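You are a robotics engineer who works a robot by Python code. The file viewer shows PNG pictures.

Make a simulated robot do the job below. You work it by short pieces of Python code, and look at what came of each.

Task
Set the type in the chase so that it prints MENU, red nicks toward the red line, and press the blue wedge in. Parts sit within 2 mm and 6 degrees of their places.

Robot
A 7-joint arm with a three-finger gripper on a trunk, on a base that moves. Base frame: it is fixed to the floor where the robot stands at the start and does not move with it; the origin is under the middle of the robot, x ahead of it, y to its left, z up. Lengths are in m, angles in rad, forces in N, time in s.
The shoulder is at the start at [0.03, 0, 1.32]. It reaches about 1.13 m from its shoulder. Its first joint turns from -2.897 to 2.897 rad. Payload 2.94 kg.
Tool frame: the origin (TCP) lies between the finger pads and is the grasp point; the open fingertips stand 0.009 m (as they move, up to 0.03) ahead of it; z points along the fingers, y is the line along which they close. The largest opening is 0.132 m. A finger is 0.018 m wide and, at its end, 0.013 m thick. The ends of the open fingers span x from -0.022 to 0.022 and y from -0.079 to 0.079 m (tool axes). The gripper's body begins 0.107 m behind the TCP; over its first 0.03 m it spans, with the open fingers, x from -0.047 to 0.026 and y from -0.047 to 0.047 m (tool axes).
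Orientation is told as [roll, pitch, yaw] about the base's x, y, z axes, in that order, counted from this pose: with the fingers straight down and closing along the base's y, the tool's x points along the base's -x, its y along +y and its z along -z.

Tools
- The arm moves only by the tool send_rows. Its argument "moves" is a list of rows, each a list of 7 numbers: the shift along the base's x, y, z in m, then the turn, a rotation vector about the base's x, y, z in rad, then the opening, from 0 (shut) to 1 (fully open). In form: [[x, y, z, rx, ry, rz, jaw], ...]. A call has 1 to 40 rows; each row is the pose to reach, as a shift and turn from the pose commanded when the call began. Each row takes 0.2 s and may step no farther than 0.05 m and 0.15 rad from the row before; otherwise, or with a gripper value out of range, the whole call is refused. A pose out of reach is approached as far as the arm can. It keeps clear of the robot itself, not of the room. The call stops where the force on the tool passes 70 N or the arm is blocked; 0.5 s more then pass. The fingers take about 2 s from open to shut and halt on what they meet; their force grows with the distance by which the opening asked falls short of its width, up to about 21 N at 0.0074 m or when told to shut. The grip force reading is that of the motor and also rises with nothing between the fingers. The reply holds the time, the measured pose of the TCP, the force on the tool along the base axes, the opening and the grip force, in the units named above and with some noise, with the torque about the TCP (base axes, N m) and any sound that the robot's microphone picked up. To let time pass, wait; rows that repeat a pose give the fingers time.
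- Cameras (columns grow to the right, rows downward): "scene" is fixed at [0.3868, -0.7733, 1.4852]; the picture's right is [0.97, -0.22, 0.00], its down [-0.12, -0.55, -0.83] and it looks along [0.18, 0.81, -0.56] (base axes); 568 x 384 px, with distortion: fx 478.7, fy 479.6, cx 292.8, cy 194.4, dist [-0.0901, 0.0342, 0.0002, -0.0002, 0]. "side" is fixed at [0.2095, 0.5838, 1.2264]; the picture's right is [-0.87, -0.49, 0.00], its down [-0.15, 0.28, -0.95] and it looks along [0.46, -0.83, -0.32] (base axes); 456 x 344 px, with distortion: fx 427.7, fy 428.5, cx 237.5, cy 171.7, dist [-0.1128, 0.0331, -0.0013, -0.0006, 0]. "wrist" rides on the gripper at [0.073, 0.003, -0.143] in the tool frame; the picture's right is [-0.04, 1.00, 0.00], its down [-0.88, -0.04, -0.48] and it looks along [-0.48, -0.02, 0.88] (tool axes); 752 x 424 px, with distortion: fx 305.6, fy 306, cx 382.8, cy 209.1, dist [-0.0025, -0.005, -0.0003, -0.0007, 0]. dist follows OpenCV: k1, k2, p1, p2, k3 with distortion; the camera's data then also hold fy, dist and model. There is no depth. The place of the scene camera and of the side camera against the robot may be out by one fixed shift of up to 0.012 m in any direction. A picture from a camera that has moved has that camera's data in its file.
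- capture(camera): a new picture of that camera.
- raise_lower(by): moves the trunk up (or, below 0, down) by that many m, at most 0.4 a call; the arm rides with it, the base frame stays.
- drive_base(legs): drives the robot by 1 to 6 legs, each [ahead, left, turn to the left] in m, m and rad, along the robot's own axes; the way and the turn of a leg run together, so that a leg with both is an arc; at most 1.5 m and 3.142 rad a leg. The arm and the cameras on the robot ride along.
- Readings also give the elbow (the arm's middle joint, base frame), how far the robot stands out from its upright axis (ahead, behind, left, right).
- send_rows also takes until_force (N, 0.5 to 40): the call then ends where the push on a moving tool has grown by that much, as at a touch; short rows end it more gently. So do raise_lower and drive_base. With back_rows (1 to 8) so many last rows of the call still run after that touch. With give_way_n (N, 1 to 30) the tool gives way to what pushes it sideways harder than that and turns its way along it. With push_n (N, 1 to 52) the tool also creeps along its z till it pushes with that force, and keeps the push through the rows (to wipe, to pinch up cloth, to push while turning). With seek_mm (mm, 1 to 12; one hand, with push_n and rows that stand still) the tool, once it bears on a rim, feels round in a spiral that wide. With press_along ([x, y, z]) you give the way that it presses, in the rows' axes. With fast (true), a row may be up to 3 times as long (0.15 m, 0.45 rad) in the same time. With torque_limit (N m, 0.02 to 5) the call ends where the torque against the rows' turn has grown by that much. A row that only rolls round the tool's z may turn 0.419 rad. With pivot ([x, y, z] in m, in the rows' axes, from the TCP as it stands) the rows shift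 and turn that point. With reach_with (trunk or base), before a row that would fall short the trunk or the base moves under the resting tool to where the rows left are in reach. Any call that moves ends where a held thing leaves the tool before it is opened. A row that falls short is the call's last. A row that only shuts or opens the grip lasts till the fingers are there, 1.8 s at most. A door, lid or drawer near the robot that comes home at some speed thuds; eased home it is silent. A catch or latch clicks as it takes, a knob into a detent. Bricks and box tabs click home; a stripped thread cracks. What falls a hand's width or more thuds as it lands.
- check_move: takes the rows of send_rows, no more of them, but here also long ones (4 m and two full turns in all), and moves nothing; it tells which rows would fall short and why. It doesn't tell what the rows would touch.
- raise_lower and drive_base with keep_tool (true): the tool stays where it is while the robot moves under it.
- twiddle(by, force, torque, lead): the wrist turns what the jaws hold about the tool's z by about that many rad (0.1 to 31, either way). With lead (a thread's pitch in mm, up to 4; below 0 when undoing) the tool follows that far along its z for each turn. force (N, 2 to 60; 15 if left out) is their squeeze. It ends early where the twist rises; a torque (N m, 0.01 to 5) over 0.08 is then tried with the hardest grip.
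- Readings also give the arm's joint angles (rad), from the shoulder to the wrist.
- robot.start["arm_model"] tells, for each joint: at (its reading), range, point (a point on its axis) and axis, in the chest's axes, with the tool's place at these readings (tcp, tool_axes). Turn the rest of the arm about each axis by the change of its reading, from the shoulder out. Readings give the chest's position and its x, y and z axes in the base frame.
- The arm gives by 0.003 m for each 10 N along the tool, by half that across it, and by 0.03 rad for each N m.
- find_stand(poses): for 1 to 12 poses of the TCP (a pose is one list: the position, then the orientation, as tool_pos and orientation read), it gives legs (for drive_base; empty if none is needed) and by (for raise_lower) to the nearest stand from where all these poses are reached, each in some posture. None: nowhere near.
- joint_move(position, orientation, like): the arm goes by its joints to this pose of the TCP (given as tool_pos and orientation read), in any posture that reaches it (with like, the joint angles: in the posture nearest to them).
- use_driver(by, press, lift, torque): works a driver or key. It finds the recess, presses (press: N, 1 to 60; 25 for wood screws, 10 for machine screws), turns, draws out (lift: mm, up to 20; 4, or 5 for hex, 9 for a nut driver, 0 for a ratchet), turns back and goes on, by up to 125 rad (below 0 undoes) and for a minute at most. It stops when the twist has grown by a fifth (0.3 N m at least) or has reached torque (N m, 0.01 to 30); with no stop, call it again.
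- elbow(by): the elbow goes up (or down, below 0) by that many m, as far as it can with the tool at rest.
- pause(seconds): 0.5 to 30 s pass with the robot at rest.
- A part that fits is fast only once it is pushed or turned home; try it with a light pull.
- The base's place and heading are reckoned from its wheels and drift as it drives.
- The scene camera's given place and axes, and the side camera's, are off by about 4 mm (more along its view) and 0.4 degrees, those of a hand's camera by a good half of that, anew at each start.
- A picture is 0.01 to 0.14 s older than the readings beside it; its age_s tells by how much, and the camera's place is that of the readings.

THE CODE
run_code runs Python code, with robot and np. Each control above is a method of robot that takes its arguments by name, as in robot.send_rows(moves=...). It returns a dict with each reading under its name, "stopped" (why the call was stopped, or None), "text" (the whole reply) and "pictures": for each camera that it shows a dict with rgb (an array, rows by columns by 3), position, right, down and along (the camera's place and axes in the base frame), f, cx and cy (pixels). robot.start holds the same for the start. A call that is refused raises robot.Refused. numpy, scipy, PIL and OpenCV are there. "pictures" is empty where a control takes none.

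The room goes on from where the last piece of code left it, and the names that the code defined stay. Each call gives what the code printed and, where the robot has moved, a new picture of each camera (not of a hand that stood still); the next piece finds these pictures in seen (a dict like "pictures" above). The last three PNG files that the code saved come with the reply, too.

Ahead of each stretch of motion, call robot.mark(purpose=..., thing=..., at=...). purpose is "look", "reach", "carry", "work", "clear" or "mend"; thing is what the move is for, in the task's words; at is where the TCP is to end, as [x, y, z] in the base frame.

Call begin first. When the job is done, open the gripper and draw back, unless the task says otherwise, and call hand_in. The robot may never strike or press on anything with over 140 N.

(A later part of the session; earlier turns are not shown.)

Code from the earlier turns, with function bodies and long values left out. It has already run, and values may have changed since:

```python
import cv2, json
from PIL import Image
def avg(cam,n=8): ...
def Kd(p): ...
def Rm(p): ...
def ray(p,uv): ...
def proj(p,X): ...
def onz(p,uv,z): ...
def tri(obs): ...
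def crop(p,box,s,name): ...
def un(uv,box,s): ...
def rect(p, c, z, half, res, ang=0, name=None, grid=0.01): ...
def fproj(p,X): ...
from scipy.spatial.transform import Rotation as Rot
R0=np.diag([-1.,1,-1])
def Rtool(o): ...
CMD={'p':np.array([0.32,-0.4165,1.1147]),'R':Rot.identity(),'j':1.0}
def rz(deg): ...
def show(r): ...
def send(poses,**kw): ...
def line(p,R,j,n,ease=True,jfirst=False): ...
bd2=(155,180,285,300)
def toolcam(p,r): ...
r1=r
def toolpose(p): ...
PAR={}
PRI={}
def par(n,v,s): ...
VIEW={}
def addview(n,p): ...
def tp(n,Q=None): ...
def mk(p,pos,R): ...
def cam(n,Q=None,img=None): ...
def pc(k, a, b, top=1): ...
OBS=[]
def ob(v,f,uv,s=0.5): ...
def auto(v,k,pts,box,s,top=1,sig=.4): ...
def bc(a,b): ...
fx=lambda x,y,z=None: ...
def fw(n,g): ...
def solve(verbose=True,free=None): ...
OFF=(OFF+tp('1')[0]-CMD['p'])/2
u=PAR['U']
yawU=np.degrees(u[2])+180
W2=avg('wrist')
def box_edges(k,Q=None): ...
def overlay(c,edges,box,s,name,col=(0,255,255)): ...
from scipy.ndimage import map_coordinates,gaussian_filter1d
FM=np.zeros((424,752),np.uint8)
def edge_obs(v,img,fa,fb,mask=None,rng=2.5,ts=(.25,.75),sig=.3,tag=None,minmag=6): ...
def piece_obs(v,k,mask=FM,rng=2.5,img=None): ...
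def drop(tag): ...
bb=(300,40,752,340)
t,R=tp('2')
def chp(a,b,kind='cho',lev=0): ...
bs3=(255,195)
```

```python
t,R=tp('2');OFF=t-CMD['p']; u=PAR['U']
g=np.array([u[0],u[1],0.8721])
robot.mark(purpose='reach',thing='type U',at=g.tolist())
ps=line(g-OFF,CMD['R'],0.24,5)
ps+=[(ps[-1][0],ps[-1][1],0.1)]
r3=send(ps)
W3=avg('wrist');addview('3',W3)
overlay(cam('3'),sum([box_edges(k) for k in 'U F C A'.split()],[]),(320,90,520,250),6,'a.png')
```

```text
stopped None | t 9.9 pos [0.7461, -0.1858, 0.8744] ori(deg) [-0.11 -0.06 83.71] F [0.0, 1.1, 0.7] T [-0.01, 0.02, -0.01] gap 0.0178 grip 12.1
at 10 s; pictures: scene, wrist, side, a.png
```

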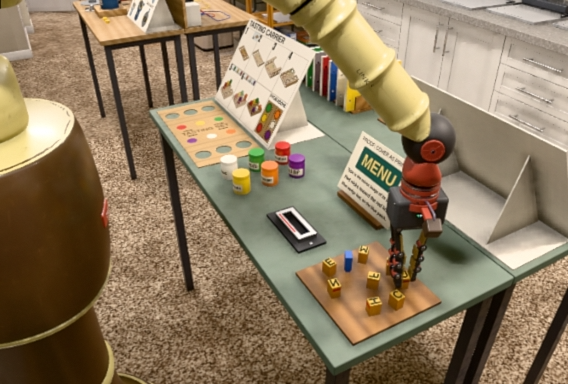

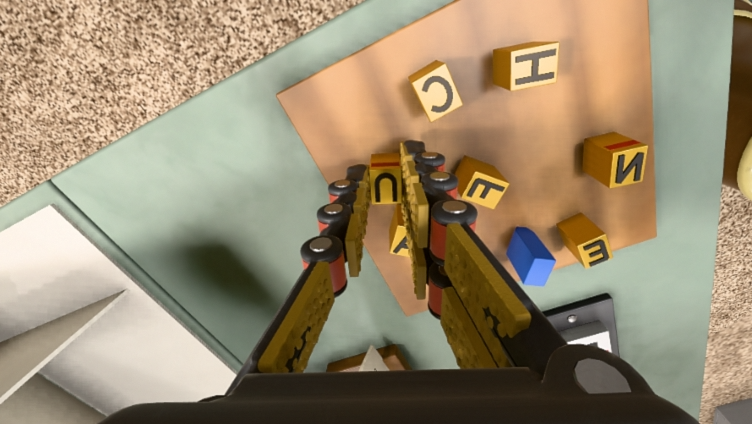

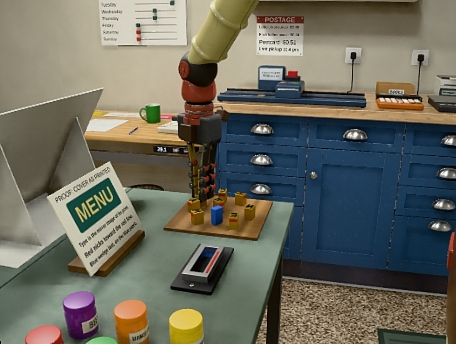

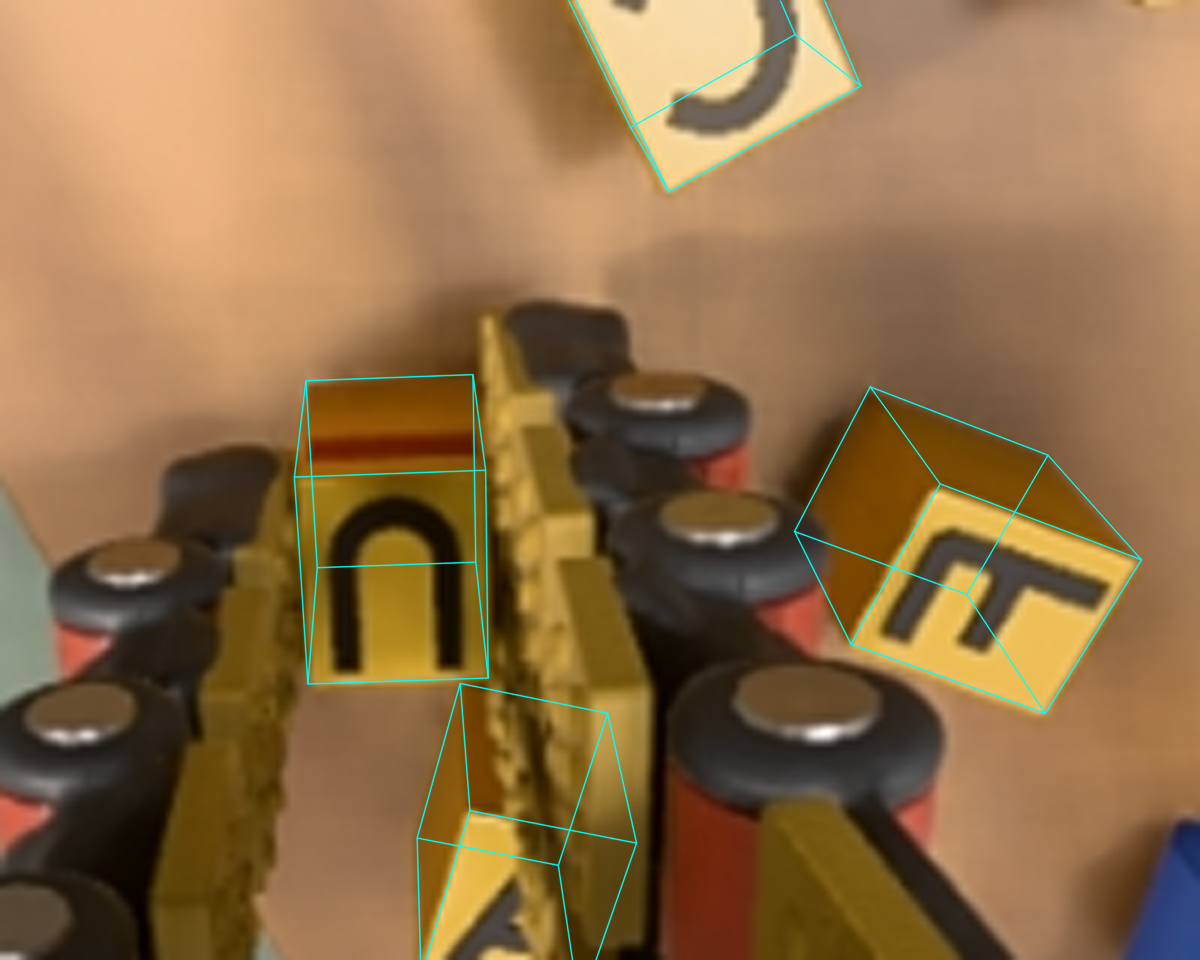

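```python
for k in 'F H C Wd E N'.split(): piece_obs('3',k,rng=1.5)
solve(False)
t,R=tp('3');print(VIEW['3'][1],t,t-CMD['p'],Rot.from_matrix(R@R0).as_euler('xyz',degrees=True))
hU=R.T@(pc('U',0,0)(PAR)-t);print('U top in tool',hU)
OFF=t-CMD['p']
def chw(a,b,z):
    x,y,t=PAR['ch'];c,s=np.cos(t),np.sin(t);return np.array([x+a*c-b*s,y+a*s+b*c,z])
def wch(X):
    x,y,t=PAR['ch'];c,s=np.cos(t),np.sin(t);d=np.array(X)-[x,y,0];return np.array([d[0]*c+d[1]*s,-d[0]*s+d[1]*c,d[2]])
def ss(x): x=np.clip(x,0,1);return x*x*(3-2*x)
def yaw_now(): return CMD['R'].as_euler('xyz',degrees=True)[2]
def arc(p,yaw,j,ztop,n,t0=.2,t1=.9,up=.35,dn=.65,Rend=None,j0=None):
    p=np.array(p,float);p0=CMD['p'];R1=Rend or rz(yaw);rv=(R1*CMD['R'].inv()).as_rotvec();out=[]
    j0=CMD['j'] if j0 is None else j0
    for i in range(1,n+1):
        t=i/n;s=ss((t-t0)/(t1-t0));q=p0+s*(p-p0)
        q[2]=p0[2]+(ztop-p0[2])*ss(t/up)+(p[2]-ztop)*ss((t-dn)/(1-dn))
        out.append((q,Rot.from_rotvec(s*rv)*CMD['R'],j if s>.3 else j0))
    return out
tg=chw(0,0.0335,0.892);print(tg)
robot.mark(purpose='carry',thing='type U',at=chw(0,0.0345,0.8725).tolist())
r4=send(arc(tg-OFF,np.degrees(PAR['ch'][2]),0.1,0.932,20,t0=.22,t1=.9,up=.33,dn=.65))
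W4=avg('wrist');S4=avg('scene');D4=avg('side');addview('4',W4)
def ch_edges():
    cs=[(1,1),(1,-1),(-1,-1),(-1,1)];E=[]
    for i in range(4):
        a,b=cs[i],cs[(i+1)%4]
        for kind,lev in(('cho',0),('chi',0),('pl',1)): E.append((chp(*a,kind,lev)(PAR),chp(*b,kind,lev)(PAR)))
    return E
overlay(cam('4'),ch_edges(),(200,80,480,250),5,'a.png');crop(W4,(200,80,480,250),5,'b.png')
print(tp('4')[0]-CMD['p'])
```

```text
[ 0.7454 -0.1841  0.8731] [ 0.7452 -0.1842  0.873 ] [-0.0029 -0.0009 -0.0017] [-0.1009 -0.0946 83.726 ]
U top in tool [-0.0011 -0.0008  0.0203]
[0.5793 0.0705 0.892 ]
stopped None | t 14.4 pos [0.5798, 0.0709, 0.8928] ori(deg) [ 0.11  0.06 16.21] F [-0.8, 0.4, -0.5] T [0.02, 0.01, 0.03] gap 0.0178 grip 11.9
[-0.0037  0.0004 -0.0018]
at 14 s; pictures: scene, wrist, side, a.png, b.png
```

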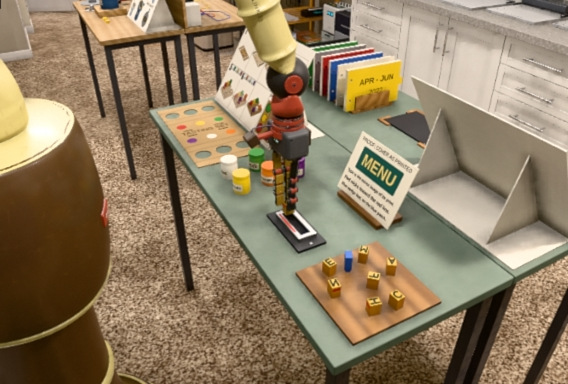

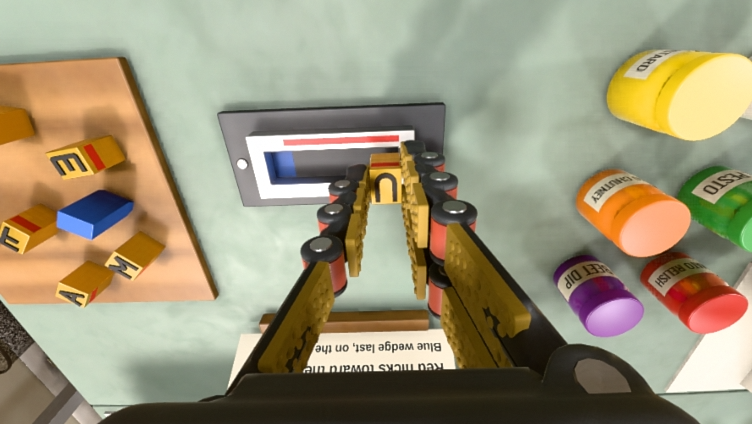

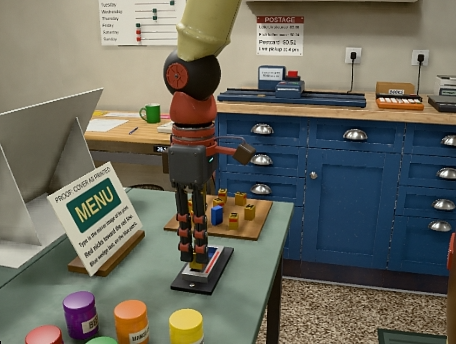

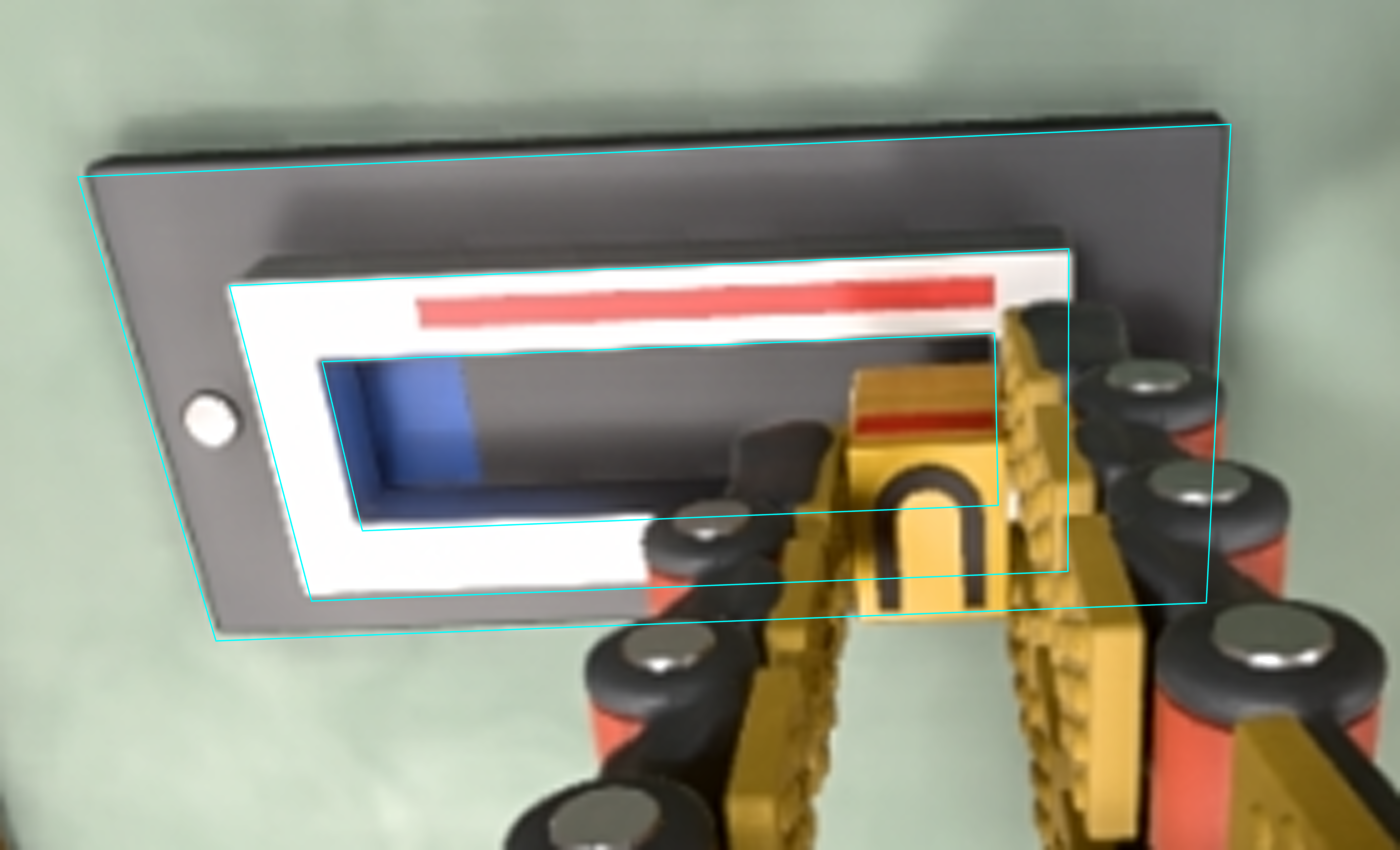

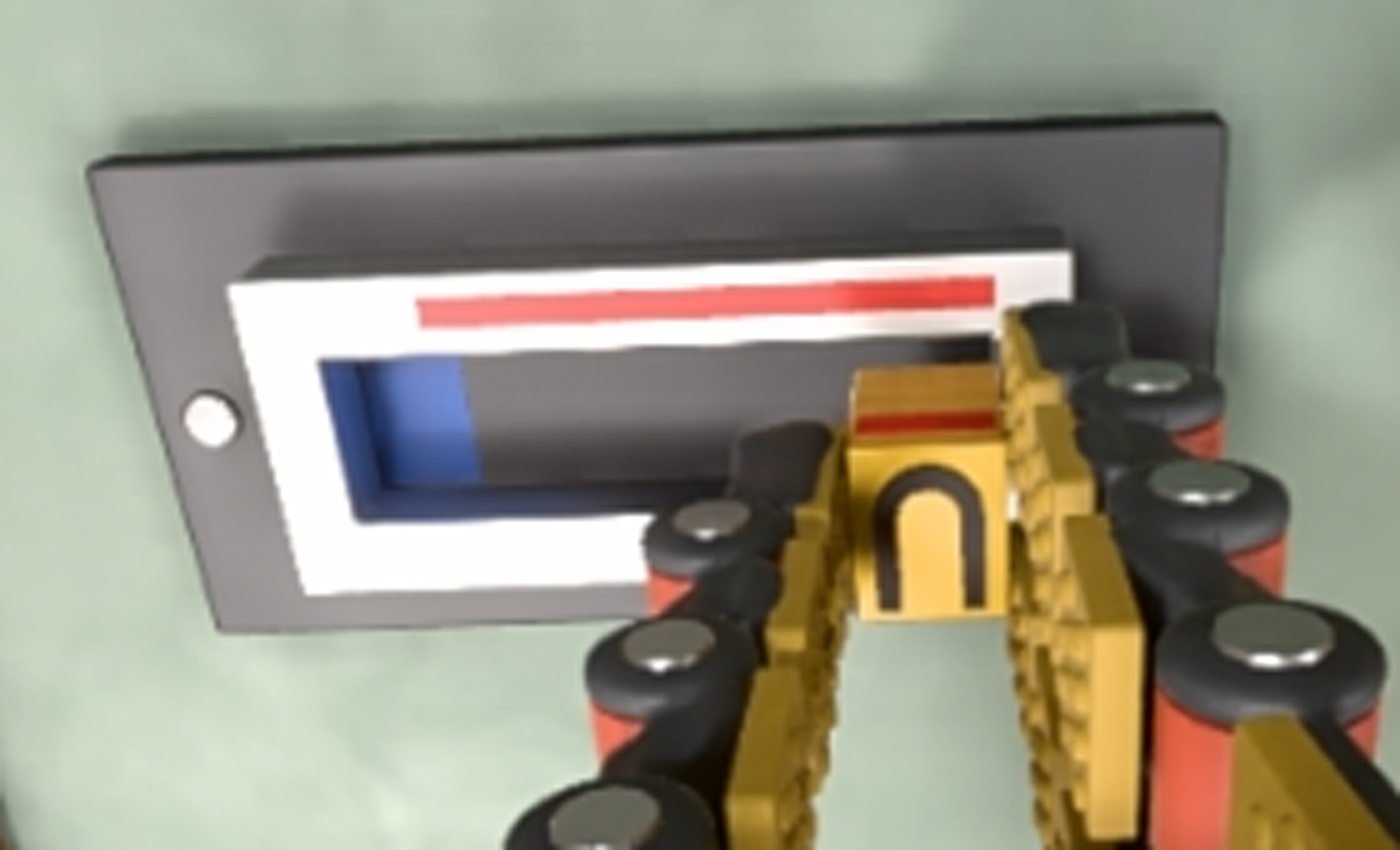

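```python
FMH=FM.copy();FMH[150:210,360:415]=1;FMH[137:300,398:415]=1;FMH[160:280,340:372]=1
def ch_obs(v,mask=FMH,rng=2.2,kinds=(('cho',0),('chi',0),('pl',1))):
    drop((v,'ch'));cs=[(1,1),(1,-1),(-1,-1),(-1,1)];c=cam(v)
    for i in range(4):
        a,b=cs[i],cs[(i+1)%4]
        for kind,lev in kinds:
            if kind=='pl':
                m=(chp(*a,kind,lev)(PAR)+chp(*b,kind,lev)(PAR))/2
                if (m-chp(0,0,kind,lev)(PAR))@(c['position']-m)>0: continue
            edge_obs(v,VIEW[v][0],chp(*a,kind,lev),chp(*b,kind,lev),mask,rng,ts=(.08,.22,.36,.5,.64,.78,.92) if a[0]==b[0] else (.2,.5,.8),tag=(v,'ch'))
b4=(200,80,480,250)
ob('4',chp(1,-1,'chi',1),un((383,486),b4,5),.5);ob('4',chp(-1,-1,'cho',1),un((266,257),b4,5),.5)
ch_obs('4');solve(False)
ch_obs('4',rng=1.5)
for k in 'E M A Wd F'.split(): piece_obs('4',k,rng=2)
solve(False)
for k in 'mount ch cho chi chz pl zb dim wdim tp4'.split(): print(k,PAR[k])
def hp(n,k,a,b,top=1,side=False):
    def f(Q):
        w,d,h=Q['wdim' if k=='Wd' else 'dim'];q=Q[n]
        l=np.array([a*(d if side else w)/2,b*(w if side else d)/2,h*(1-top)])
        return q[:3]+Rot.from_rotvec(q[3:]).apply(l)
    return f
def held(n,k,img,init,side=False,rng=2.0,name='a.png'):
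    par(n,[*init,0,0,0],[.001,.001,.0003,.01,.015,.015]);cs=[(1,1),(1,-1),(-1,-1),(-1,1)]
    H=lambda a,b,top=1:hp(n,k,a,b,top,side)
    for it in range(2):
        drop(n)
        edge_obs('tool',img,H(1,1),H(1,-1),None,rng,tag=n,minmag=3);edge_obs('tool',img,H(-1,1),H(-1,-1),None,rng,tag=n)
        if k!='Wd': edge_obs('tool',img,H(1,1,0),H(1,-1,0),None,rng,tag=n)
        for b in(1,-1): edge_obs('tool',img,H(1,b,.1 if k!='Wd' else .3),H(1,b,.7),None,1.3,tag=n,ts=(.5,),sig=.5)
        solve(False,[n]);rng=1.3
    drop(n);E=[]
    for i in range(4):
        a,b=cs[i],cs[(i+1)%4];E+=[(H(*a)(PAR),H(*b)(PAR)),(H(*a,0)(PAR),H(*b,0)(PAR)),(H(*a,0)(PAR),H(*a)(PAR))]
    overlay(cam('tool',img=img),E,(345,130,430,215),12,name);print(n,PAR[n]);PRI[n]=(PAR[n].copy(),PRI[n][1])
    return H
HU=held('hU','U',W4,[hU[0],-0.0003,hU[2]],True)
def inch(v,H):
    t,R=tp(v)
    for top in(0,1): print('top' if top else 'foot',(wch(t+R@H(0,0,top)(PAR))*1000).round(2),[(wch(t+R@H(a,b,top)(PAR))[:2]*1000).round(1).tolist() for a,b in[(1,1),(1,-1),(-1,-1),(-1,1)]])
    print('tool',t,Rot.from_matrix(R@R0).as_euler('xyz',degrees=True),'off',t-CMD['p'])
inch('4',HU)
overlay(cam('4'),ch_edges()+sum([box_edges(k) for k in 'E M A Wd F'.split()],[]),(0,80,480,320),3,'b.png')
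for q in[(416,299),(993,277),(462,357),(482,482)]: print(wch(onz(cam('4'),un(q,b4,5),PAR['chz'][0])),wch(onz(cam('4'),un(q,b4,5),PAR['chz'][1])))
```

```text
mount [-0.0023 -0.0019  0.0041  0.0033 -0.0043 -0.0016]
ch [0.5883 0.0385 0.2802]
cho [0.022  0.0538]
chi [0.0117 0.0444]
chz [0.8382 0.8254]
pl [0.0349 0.0748]
zb [0.8254]
dim [0.0176 0.0215 0.0277]
wdim [0.0137 0.0213 0.0379]
tp4 [ 0.0001  0.0001 -0.0002 -0.0004 -0.0006  0.0008]
hU [-0.0012 -0.0004  0.0202  0.0006  0.0007 -0.0023]
foot [  1.15  34.43 843.74] [[-9.6, 43.2], [-9.6, 25.6], [11.9, 25.7], [11.9, 43.2]]
top [  1.18  34.43 871.47] [[-9.6, 43.2], [-9.5, 25.6], [11.9, 25.7], [11.9, 43.3]]
tool [0.5787 0.072  0.8917] [ 0.0281  0.0138 16.0981] off [-0.0035  0.0006 -0.002 ]
[-0.019  -0.03    0.8382] [-0.0156 -0.0344  0.8254]
[-0.019   0.0436  0.8382] [-0.0156  0.044   0.8254]
[-0.0112 -0.0255  0.8382] [-0.0073 -0.0296  0.8254]
[ 0.0062 -0.0259  0.8382] [ 0.0113 -0.0301  0.8254]
at 14 s; pictures: a.png, b.png
```

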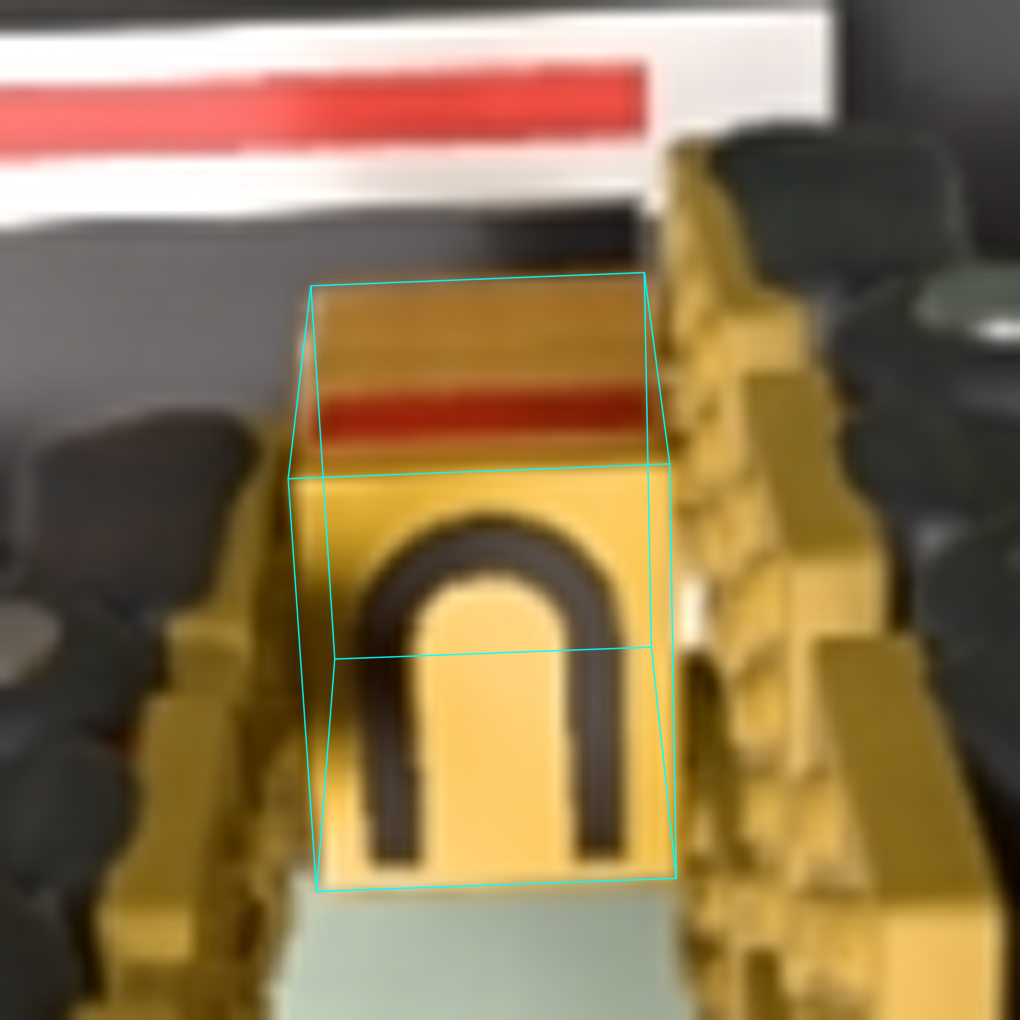

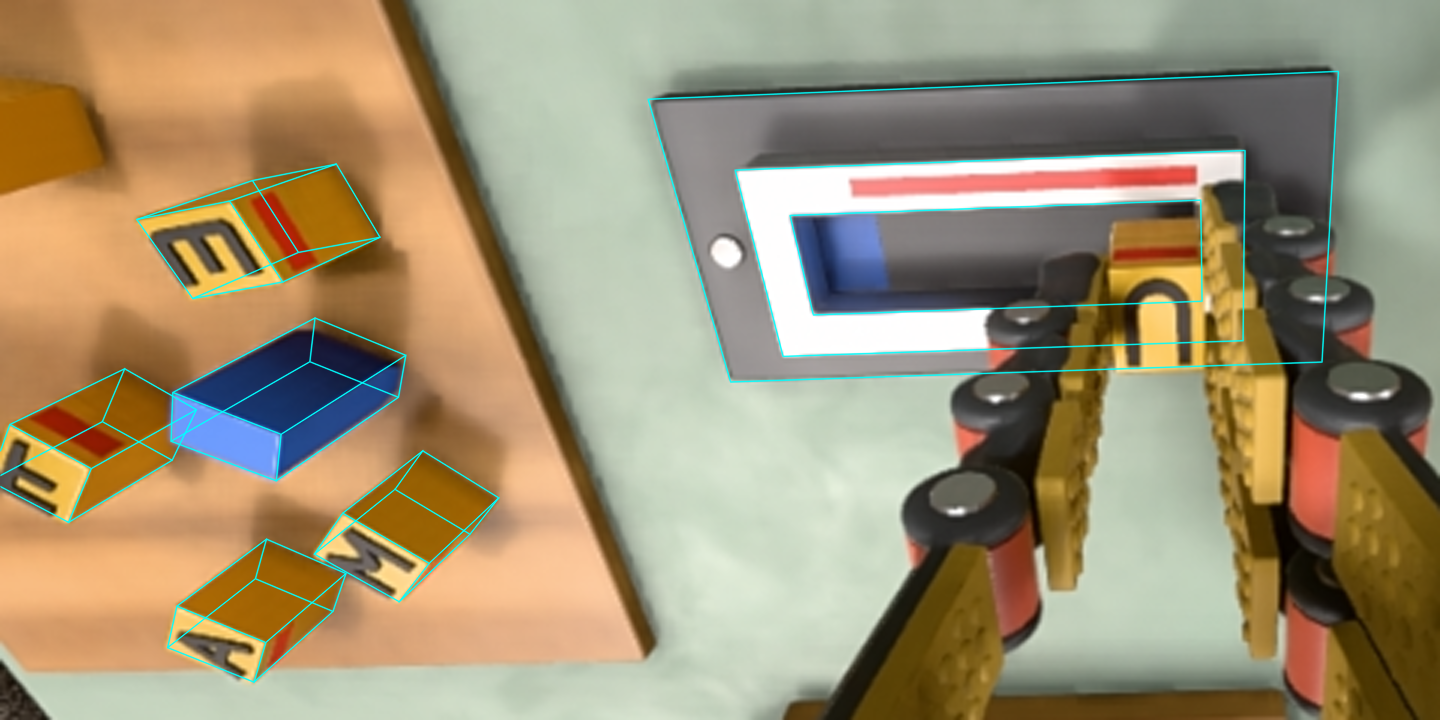

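```python
def chv(a,b,z=0): return chw(a,b,z)-chw(0,0,0)
robot.mark(purpose='carry',thing='type U',at=chw(-0.0012,0.035,0.8733).tolist())
p=CMD['p']+chv(-0.00115,0.0002)
ps=[(p+[0,0,-dz],CMD['R'],0.1) for dz in(0.0015,0.004,0.008,0.012,0.015,0.017,0.018,0.019)]
r5=send(ps,until_force=3);print(r5['text'])
def look(v,ks='',ch=True,mask=FMH,rng=2.5):
    W=avg('wrist');addview(v,W)
    for g in(rng,1.4):
        if ch: ch_obs(v,mask,g)
        for k in ks.split(): drop((v,k));piece_obs(v,k,mask,g)
        solve(False,['tp'+v])
    print('tp',PAR['tp'+v]);return W
W5=look('5','E M A Wd');HU=held('hU','U',W5,PAR['hU'][:3],True);inch('5',HU)
```

```text
stopped None | t 16.1 pos [0.5796, 0.0696, 0.8737] ori(deg) [ 0.11  0.06 16.21] F [0.5, -1.9, -0.9] T [-0.01, -0.02, -0.01] gap 0.0178 grip 12.2
clock: 16.1
tool_pos: [0.5796, 0.0696, 0.8737]
orientation: [0.002, 0.001, 0.283]
force: [0.5, -1.9, -0.9]
torque: [-0.01, -0.02, -0.01]
finger_gap: 0.0178
grip_force: 12.2
joint angles: [-0.101, 0.614, 0.695, 1.477, 0.038, 0.342, -0.216]
elbow: [0.3825, 0.0388, 1.5191]
joints allow a turn about the tool's z of: [3.142, -2.793]
trunk travel left (down, up): [-0.384, 0.156]
robot x, y, heading: [-0.002, -0.0007, 0.001]
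stands out: [0.632, 0.27, 0.298, 0.27]
chest position: [0.0154, 0.0177, 1.3224]
chest axes: [[0.9999, -0.0002, -0.012], [0.0, 0.9999, -0.0132], [0.012, 0.0132, 0.9998]]
tp [-0.002   0.0003  0.0008  0.0009  0.0016  0.0002]
hU [-0.001   0.0001  0.0201 -0.0019  0.0244  0.0055]
foot [ -0.58  34.09 826.49] [[-11.3, 42.9], [-11.3, 25.3], [10.1, 25.3], [10.2, 42.8]]
top [  0.1   33.99 854.21] [[-10.6, 42.8], [-10.7, 25.2], [10.8, 25.2], [10.9, 42.7]]
tool [0.5781 0.0708 0.8743] [ 0.1014  0.0089 16.1192] off [-0.003  -0.0006 -0.0005]
at 16 s; pictures: scene, wrist, side, a.png
```

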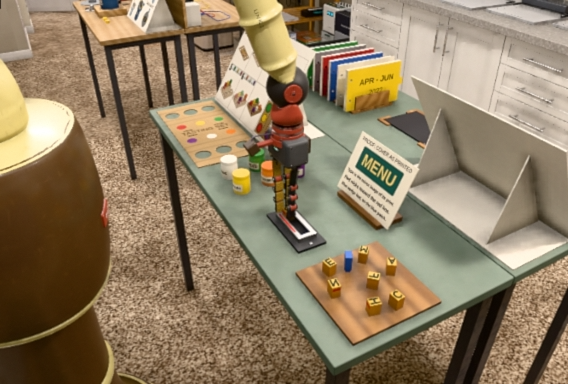

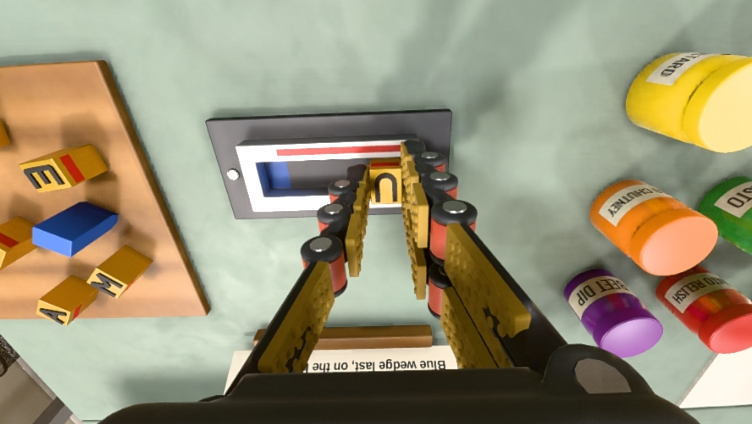

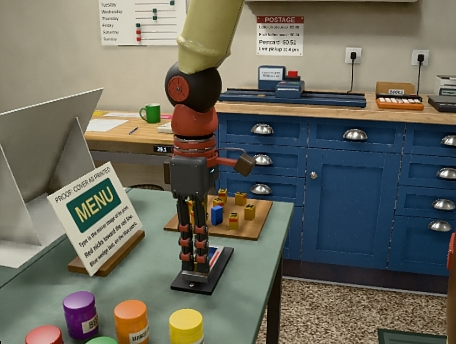

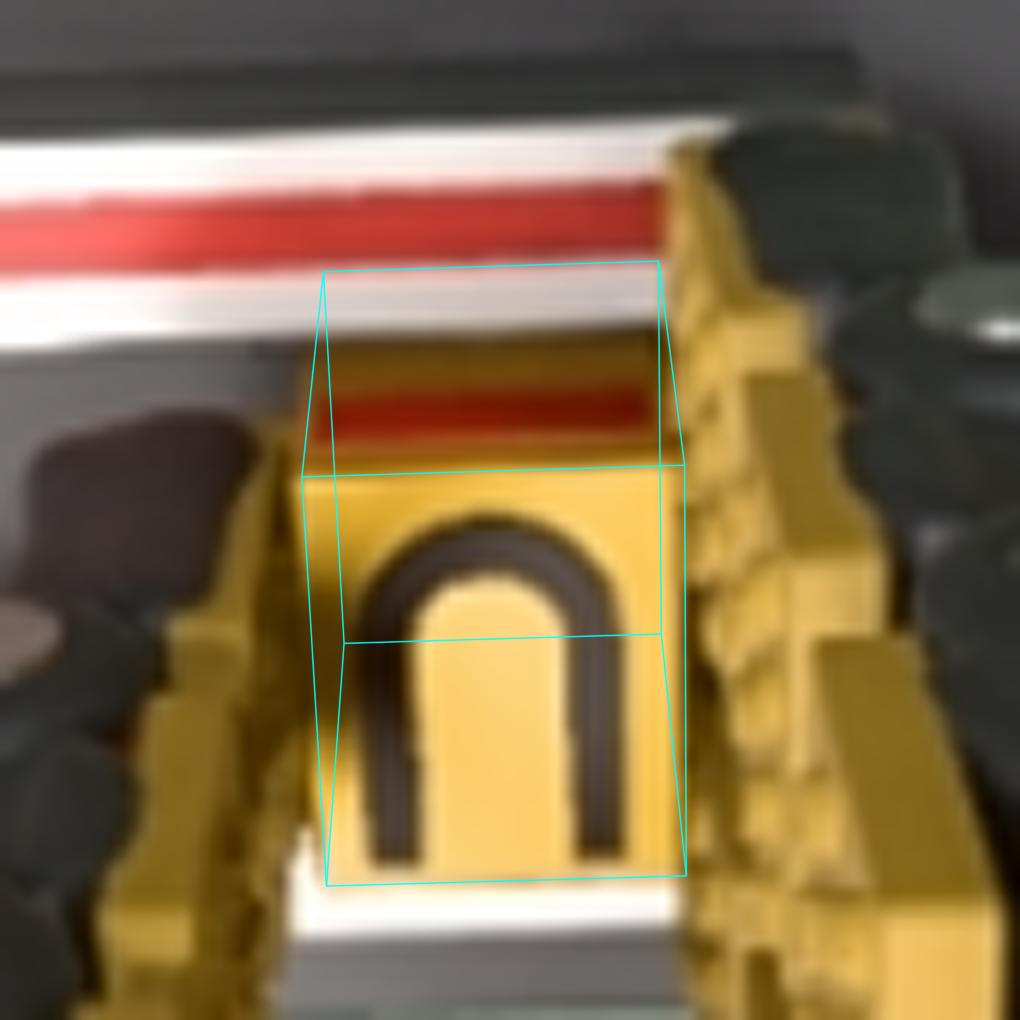

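```python
def addview(n,p): VIEW[n]=(p,*toolpose(p)); par('tp'+n,np.zeros(6),[.001]*3+[.0015]*3)
for n in VIEW: PRI['tp'+n]=(np.zeros(6),np.array([.001]*3+[.0015]*3))
PAR['hU']=np.array([-0.0012,-0.0002,0.0202,0,0,0]);PRI['hU']=(PAR['hU'].copy(),PRI['hU'][1])
solve(False);ch_obs('5',rng=1.4)
for k in 'E M A Wd'.split(): drop(('5',k));piece_obs('5',k,FMH,1.4)
solve()
HU=held('hU','U',W4,[-0.0012,-0.0002,(tp('3')[1].T@(pc('U',0,0)(PAR)-tp('3')[0]))[2]],True)
inch('4',HU);inch('5',HU)
overlay(cam('5'),ch_edges()+sum([box_edges(k) for k in 'E M A Wd'.split()],[]),(0,90,480,330),3,'a.png')
```

```text
0 8 rms 0.49 max 0.78
1 90 rms 0.27 max 0.54
2 90 rms 0.4 max 1.73
3 59 rms 0.27 max 1.55
4 78 rms 0.57 max 2.37
5 68 rms 0.24 max 0.7
scene 26 rms 0.38 max 0.79
side 24 rms 0.53 max 1.04
tool 9 rms 0.5 max 0.77
mount [-0.0024 -0.0017  0.0041  0.0034 -0.0038 -0.0001] +- [0.0003 0.0003 0.0004 0.0012 0.0012 0.0016]
shift [ 0.0077 -0.0022 -0.0082] +- [0.0033 0.003  0.0034]
scene [ 0.001  -0.001  -0.0004 -0.0003  0.0003 -0.0023] +- [0.0032 0.0031 0.0032 0.0023 0.0027 0.0023]
side [ 0.0013  0.0003 -0.0019 -0.0009  0.0027  0.001 ] +- [0.0033 0.0032 0.0034 0.0033 0.0043 0.0024]
tp0 [0.0001 0.001  0.0005 0.0003 0.     0.0005] +- [0.0008 0.0009 0.0009 0.0014 0.0013 0.0014]
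tp1 [-0.0003 -0.0002 -0.0002 -0.0003  0.0003 -0.0008] +- [0.0005 0.0005 0.0005 0.0014 0.0014 0.001 ]
zb [0.8254] +- [0.0007]
dim [0.0176 0.0215 0.0276] +- [0.0001 0.0001 0.0001]
wdim [0.0138 0.0214 0.0378] +- [0.0001 0.0001 0.0001]
ztip [0.0301] +- [0.0007]
U [ 0.7461 -0.1833 -1.6821] +- [0.0005 0.0005 0.0079]
M [ 0.6968 -0.0984  1.0266] +- [0.0005 0.0005 0.0063]
F [ 0.6898 -0.1725  2.6298] +- [0.0005 0.0005 0.0071]
H [ 0.6674 -0.2342  3.179 ] +- [0.0005 0.0005 0.006 ]
C [ 0.7132 -0.2288  1.9354] +- [0.0005 0.0005 0.0068]
Wd [ 0.6585 -0.1155  1.3087] +- [0.0005 0.0005 0.0062]
E [ 0.6195 -0.1184  1.9827] +- [0.0005 0.0005 0.0067]
N [ 0.6119 -0.1751 -1.4669] +- [0.0005 0.0005 0.0081]
A [ 0.7378 -0.1437  1.1966] +- [0.0005 0.0005 0.0104]
board [ 0.6786 -0.1698  0.2762  0.0991  0.0994] +- [0.0006 0.0006 0.0031 0.0004 0.0004]
tp2 [ 0.0004 -0.0005  0.0001  0.0005  0.0002 -0.0001] +- [0.0005 0.0005 0.0005 0.0013 0.0013 0.0009]
ch [0.5888 0.0383 0.279 ] +- [0.0006 0.0006 0.0022]
cho [0.022  0.0537] +- [0.0001 0.0002]
chi [0.0117 0.0443] +- [0.0001 0.0002]
chz [0.8382 0.8253] +- [0.0007 0.0008]
pl [0.0347 0.0747] +- [0.0002 0.0002]
tp3 [-0.0002 -0.0003  0.0001  0.0002 -0.0006  0.0001] +- [0.0005 0.0005 0.0005 0.0013 0.0013 0.0009]
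tp4 [ 0.0008 -0.     -0.0007 -0.001  -0.0011  0.0008] +- [0.0006 0.0006 0.0006 0.0013 0.0012 0.0009]
hU [-0.0012 -0.0002  0.0202 -0.     -0.      0.    ] +- [0.001  0.001  0.0003 0.01   0.015  0.015 ]
tp5 [-0.0014  0.0002  0.0005  0.0007  0.001   0.0002] +- [0.0006 0.0006 0.0006 0.0012 0.0012 0.0009]
hU [-0.0011 -0.0006  0.0202  0.001   0.0033 -0.0034]
foot [  1.24  34.27 843.45] [[-9.5, 43.0], [-9.4, 25.4], [12.0, 25.5], [11.9, 43.1]]
top [  1.33  34.3  871.03] [[-9.5, 43.1], [-9.4, 25.4], [12.1, 25.6], [12.0, 43.2]]
tool [0.5794 0.0719 0.8912] [-0.0154 -0.0048 16.0954] off [-0.0017  0.0006  0.0165]
foot [  0.28  33.34 826.17] [[-10.5, 42.1], [-10.4, 24.5], [11.1, 24.6], [11.0, 42.2]]
top [  0.36  33.32 853.75] [[-10.4, 42.1], [-10.3, 24.5], [11.2, 24.6], [11.0, 42.2]]
tool [0.5787 0.0706 0.8739] [ 0.0828 -0.0175 16.1214] off [-0.0024 -0.0007 -0.0008]
at 16 s; pictures: a.png
```

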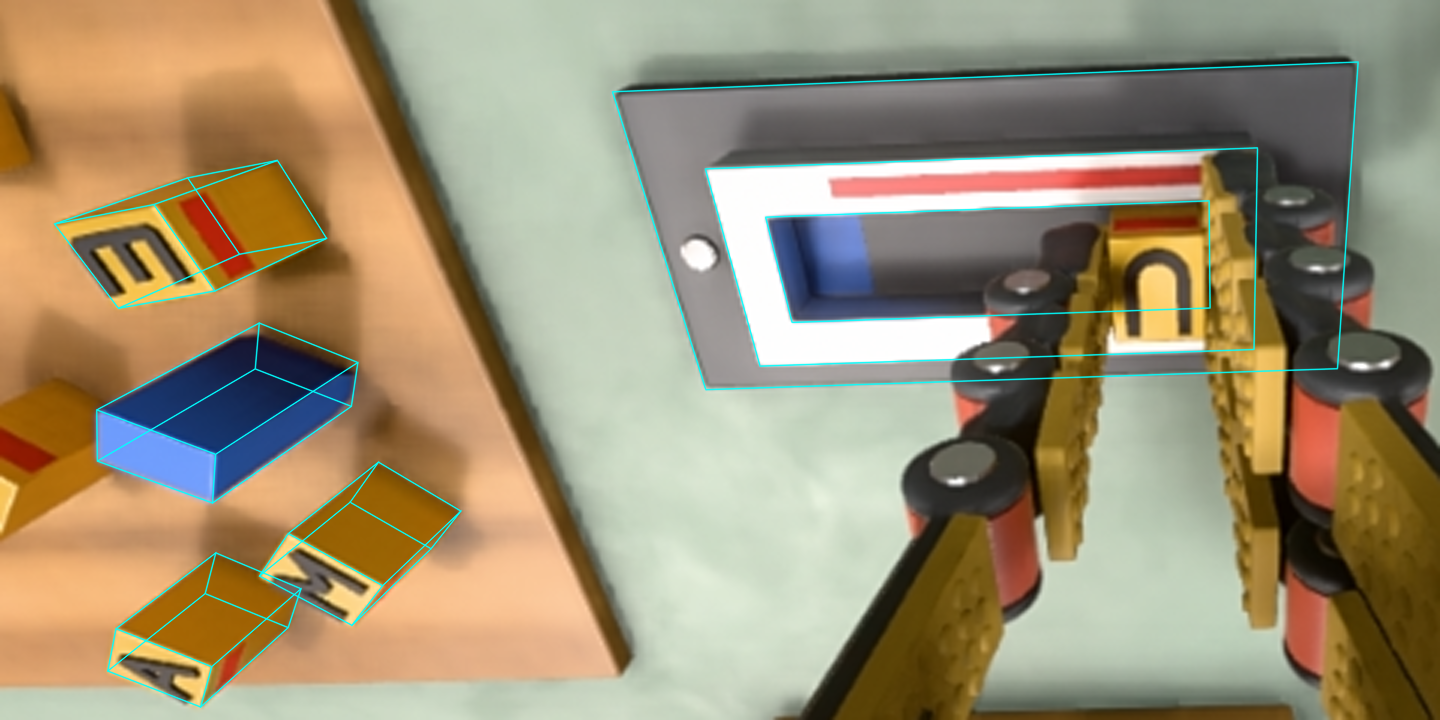

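```python
robot.mark(purpose='carry',thing='type U',at=chw(-0.001,0.0355,0.873).tolist())
p=CMD['p']
r6=send([(p+chv(0,0.001,-0.0002),CMD['R'],0.1),(p+chv(0,0.0019,-0.0006),CMD['R'],0.1),(p+chv(0,0.0019,-0.0013),CMD['R'],0.1)],until_force=3)
W6=look('6','E M A Wd',rng=3.5);inch('6',HU)
overlay(cam('6'),ch_edges(),(200,90,480,240),5,'a.png')
```

```text
stopped stopped in row 3: the force on the tool changed by as much as was asked; the commanded pose now lies on the row's line, as far along as the tool got | t 17.2 pos [0.5778, 0.0711, 0.8731] ori(deg) [-0.17  0.06 16.16] F [0.1, -2.7, -0.3] T [-0.08, 0.01, -0.07] gap 0.0178 grip 12.1
tp [ 0.0009  0.0006 -0.0004  0.0012 -0.0006  0.0006]
foot [ -0.17  34.33 825.58] [[-11.0, 43.1], [-10.9, 25.5], [10.6, 25.6], [10.5, 43.2]]
top [ -0.08  34.38 853.16] [[-10.9, 43.1], [-10.8, 25.5], [10.7, 25.6], [10.6, 43.2]]
tool [0.578  0.0716 0.8733] [-0.0341 -0.0003 16.0999] off [-0.0025 -0.0016 -0.0001]
at 17 s; pictures: scene, wrist, side, a.png
```

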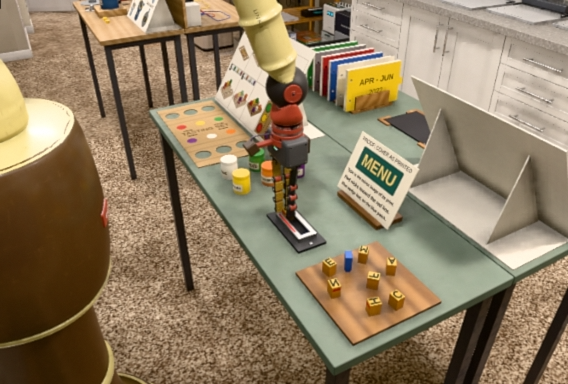

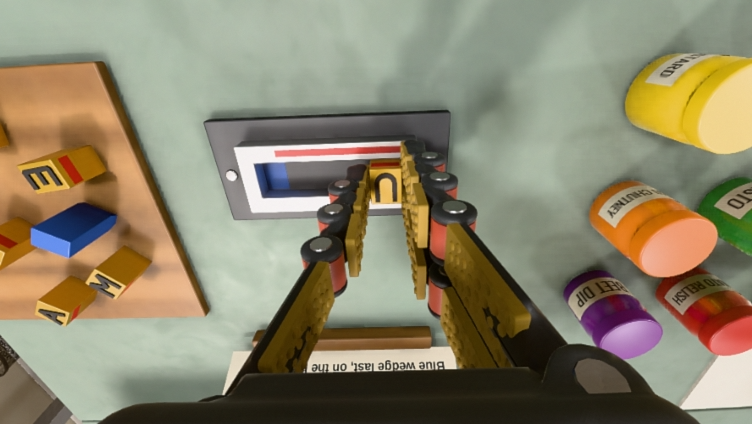

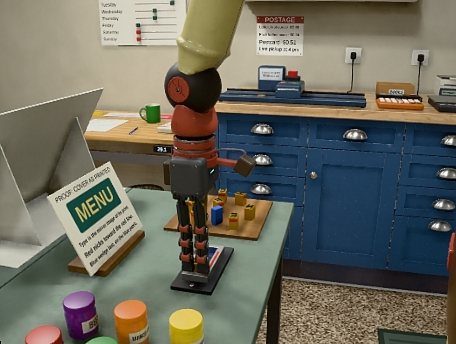

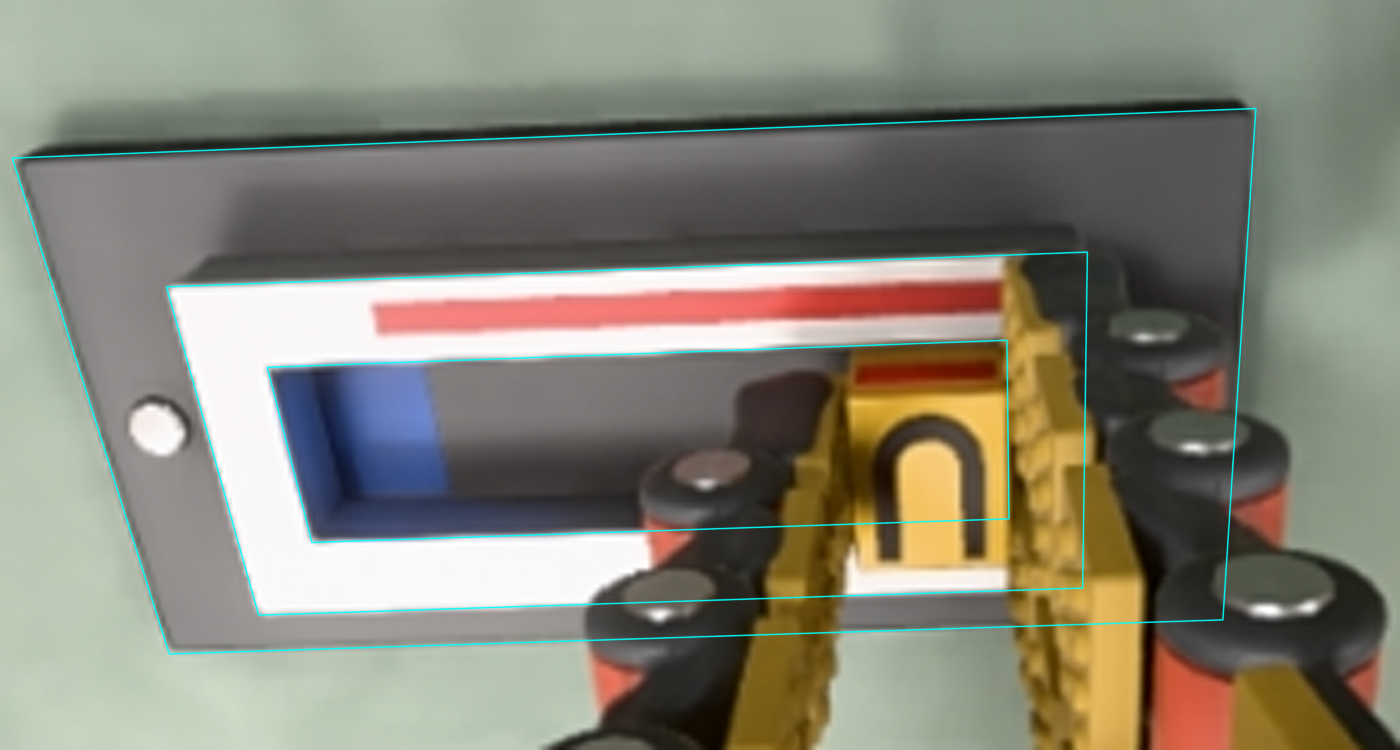

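```python
CMD['p']=CMD['p']+[0,0,0.0005]
robot.mark(purpose='clear',thing='type U',at=[0.578,0.0716,0.9])
send([(CMD['p'],CMD['R'],0.245)])
n=PAR['N'];OFF=np.array([-0.0022,0.0,-0.0023])
robot.mark(purpose='reach',thing='type N',at=[n[0],n[1],0.873])
r7=send(arc(np.array([n[0],n[1],0.892])-OFF,np.degrees(n[2])+90,0.245,0.922,16,t0=.2,t1=.92,up=.33,dn=.68))
par('Uc',[*chw(0,0.0347,0)[:2],PAR['ch'][2]+np.pi],[.003,.003,.05])
W7=look('7','N E M Wd H C',ch=False,mask=FM,rng=3.5)
overlay(cam('7'),ch_edges()+sum([box_edges(k) for k in 'N E M A Wd H C Uc'.split()],[]),(250,60,752,340),3,'a.png')
def rel(v,k):
    t,R=tp(v);print(k,'in tool',R.T@(pc(k,0,0)(PAR)-t),'tool',t,Rot.from_matrix(R@R0).as_euler('xyz',degrees=True),'piece',PAR[k][:2],np.degrees(PAR[k][2]),'off',t-CMD['p'])
rel('7','N')
```

```text
stopped None | t 18.2 pos [0.5778, 0.0716, 0.8734] ori(deg) [-0.29  0.11 16.16] F [0.0, 0.4, 0.3] T [-0.01, 0.0, 0.04] gap 0.0328 grip 0.1
stopped None | t 21.9 pos [0.6115, -0.1761, 0.8942] ori(deg) [-0.11 -0.17  5.79] F [0.0, -1.0, 0.3] T [0.01, 0.01, 0.01] gap 0.0328 grip 0.1
tp [ 0.0001 -0.0002 -0.0005 -0.0001 -0.     -0.0011]
N in tool [-0.0005 -0.0003  0.0402] tool [ 0.6112 -0.1747  0.8932] [-0.212  -0.2141  5.7616] piece [ 0.6119 -0.1751] -84.04471378065615 off [-0.0029  0.0004 -0.0011]
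at 22 s; pictures: scene, wrist, side, a.png
```

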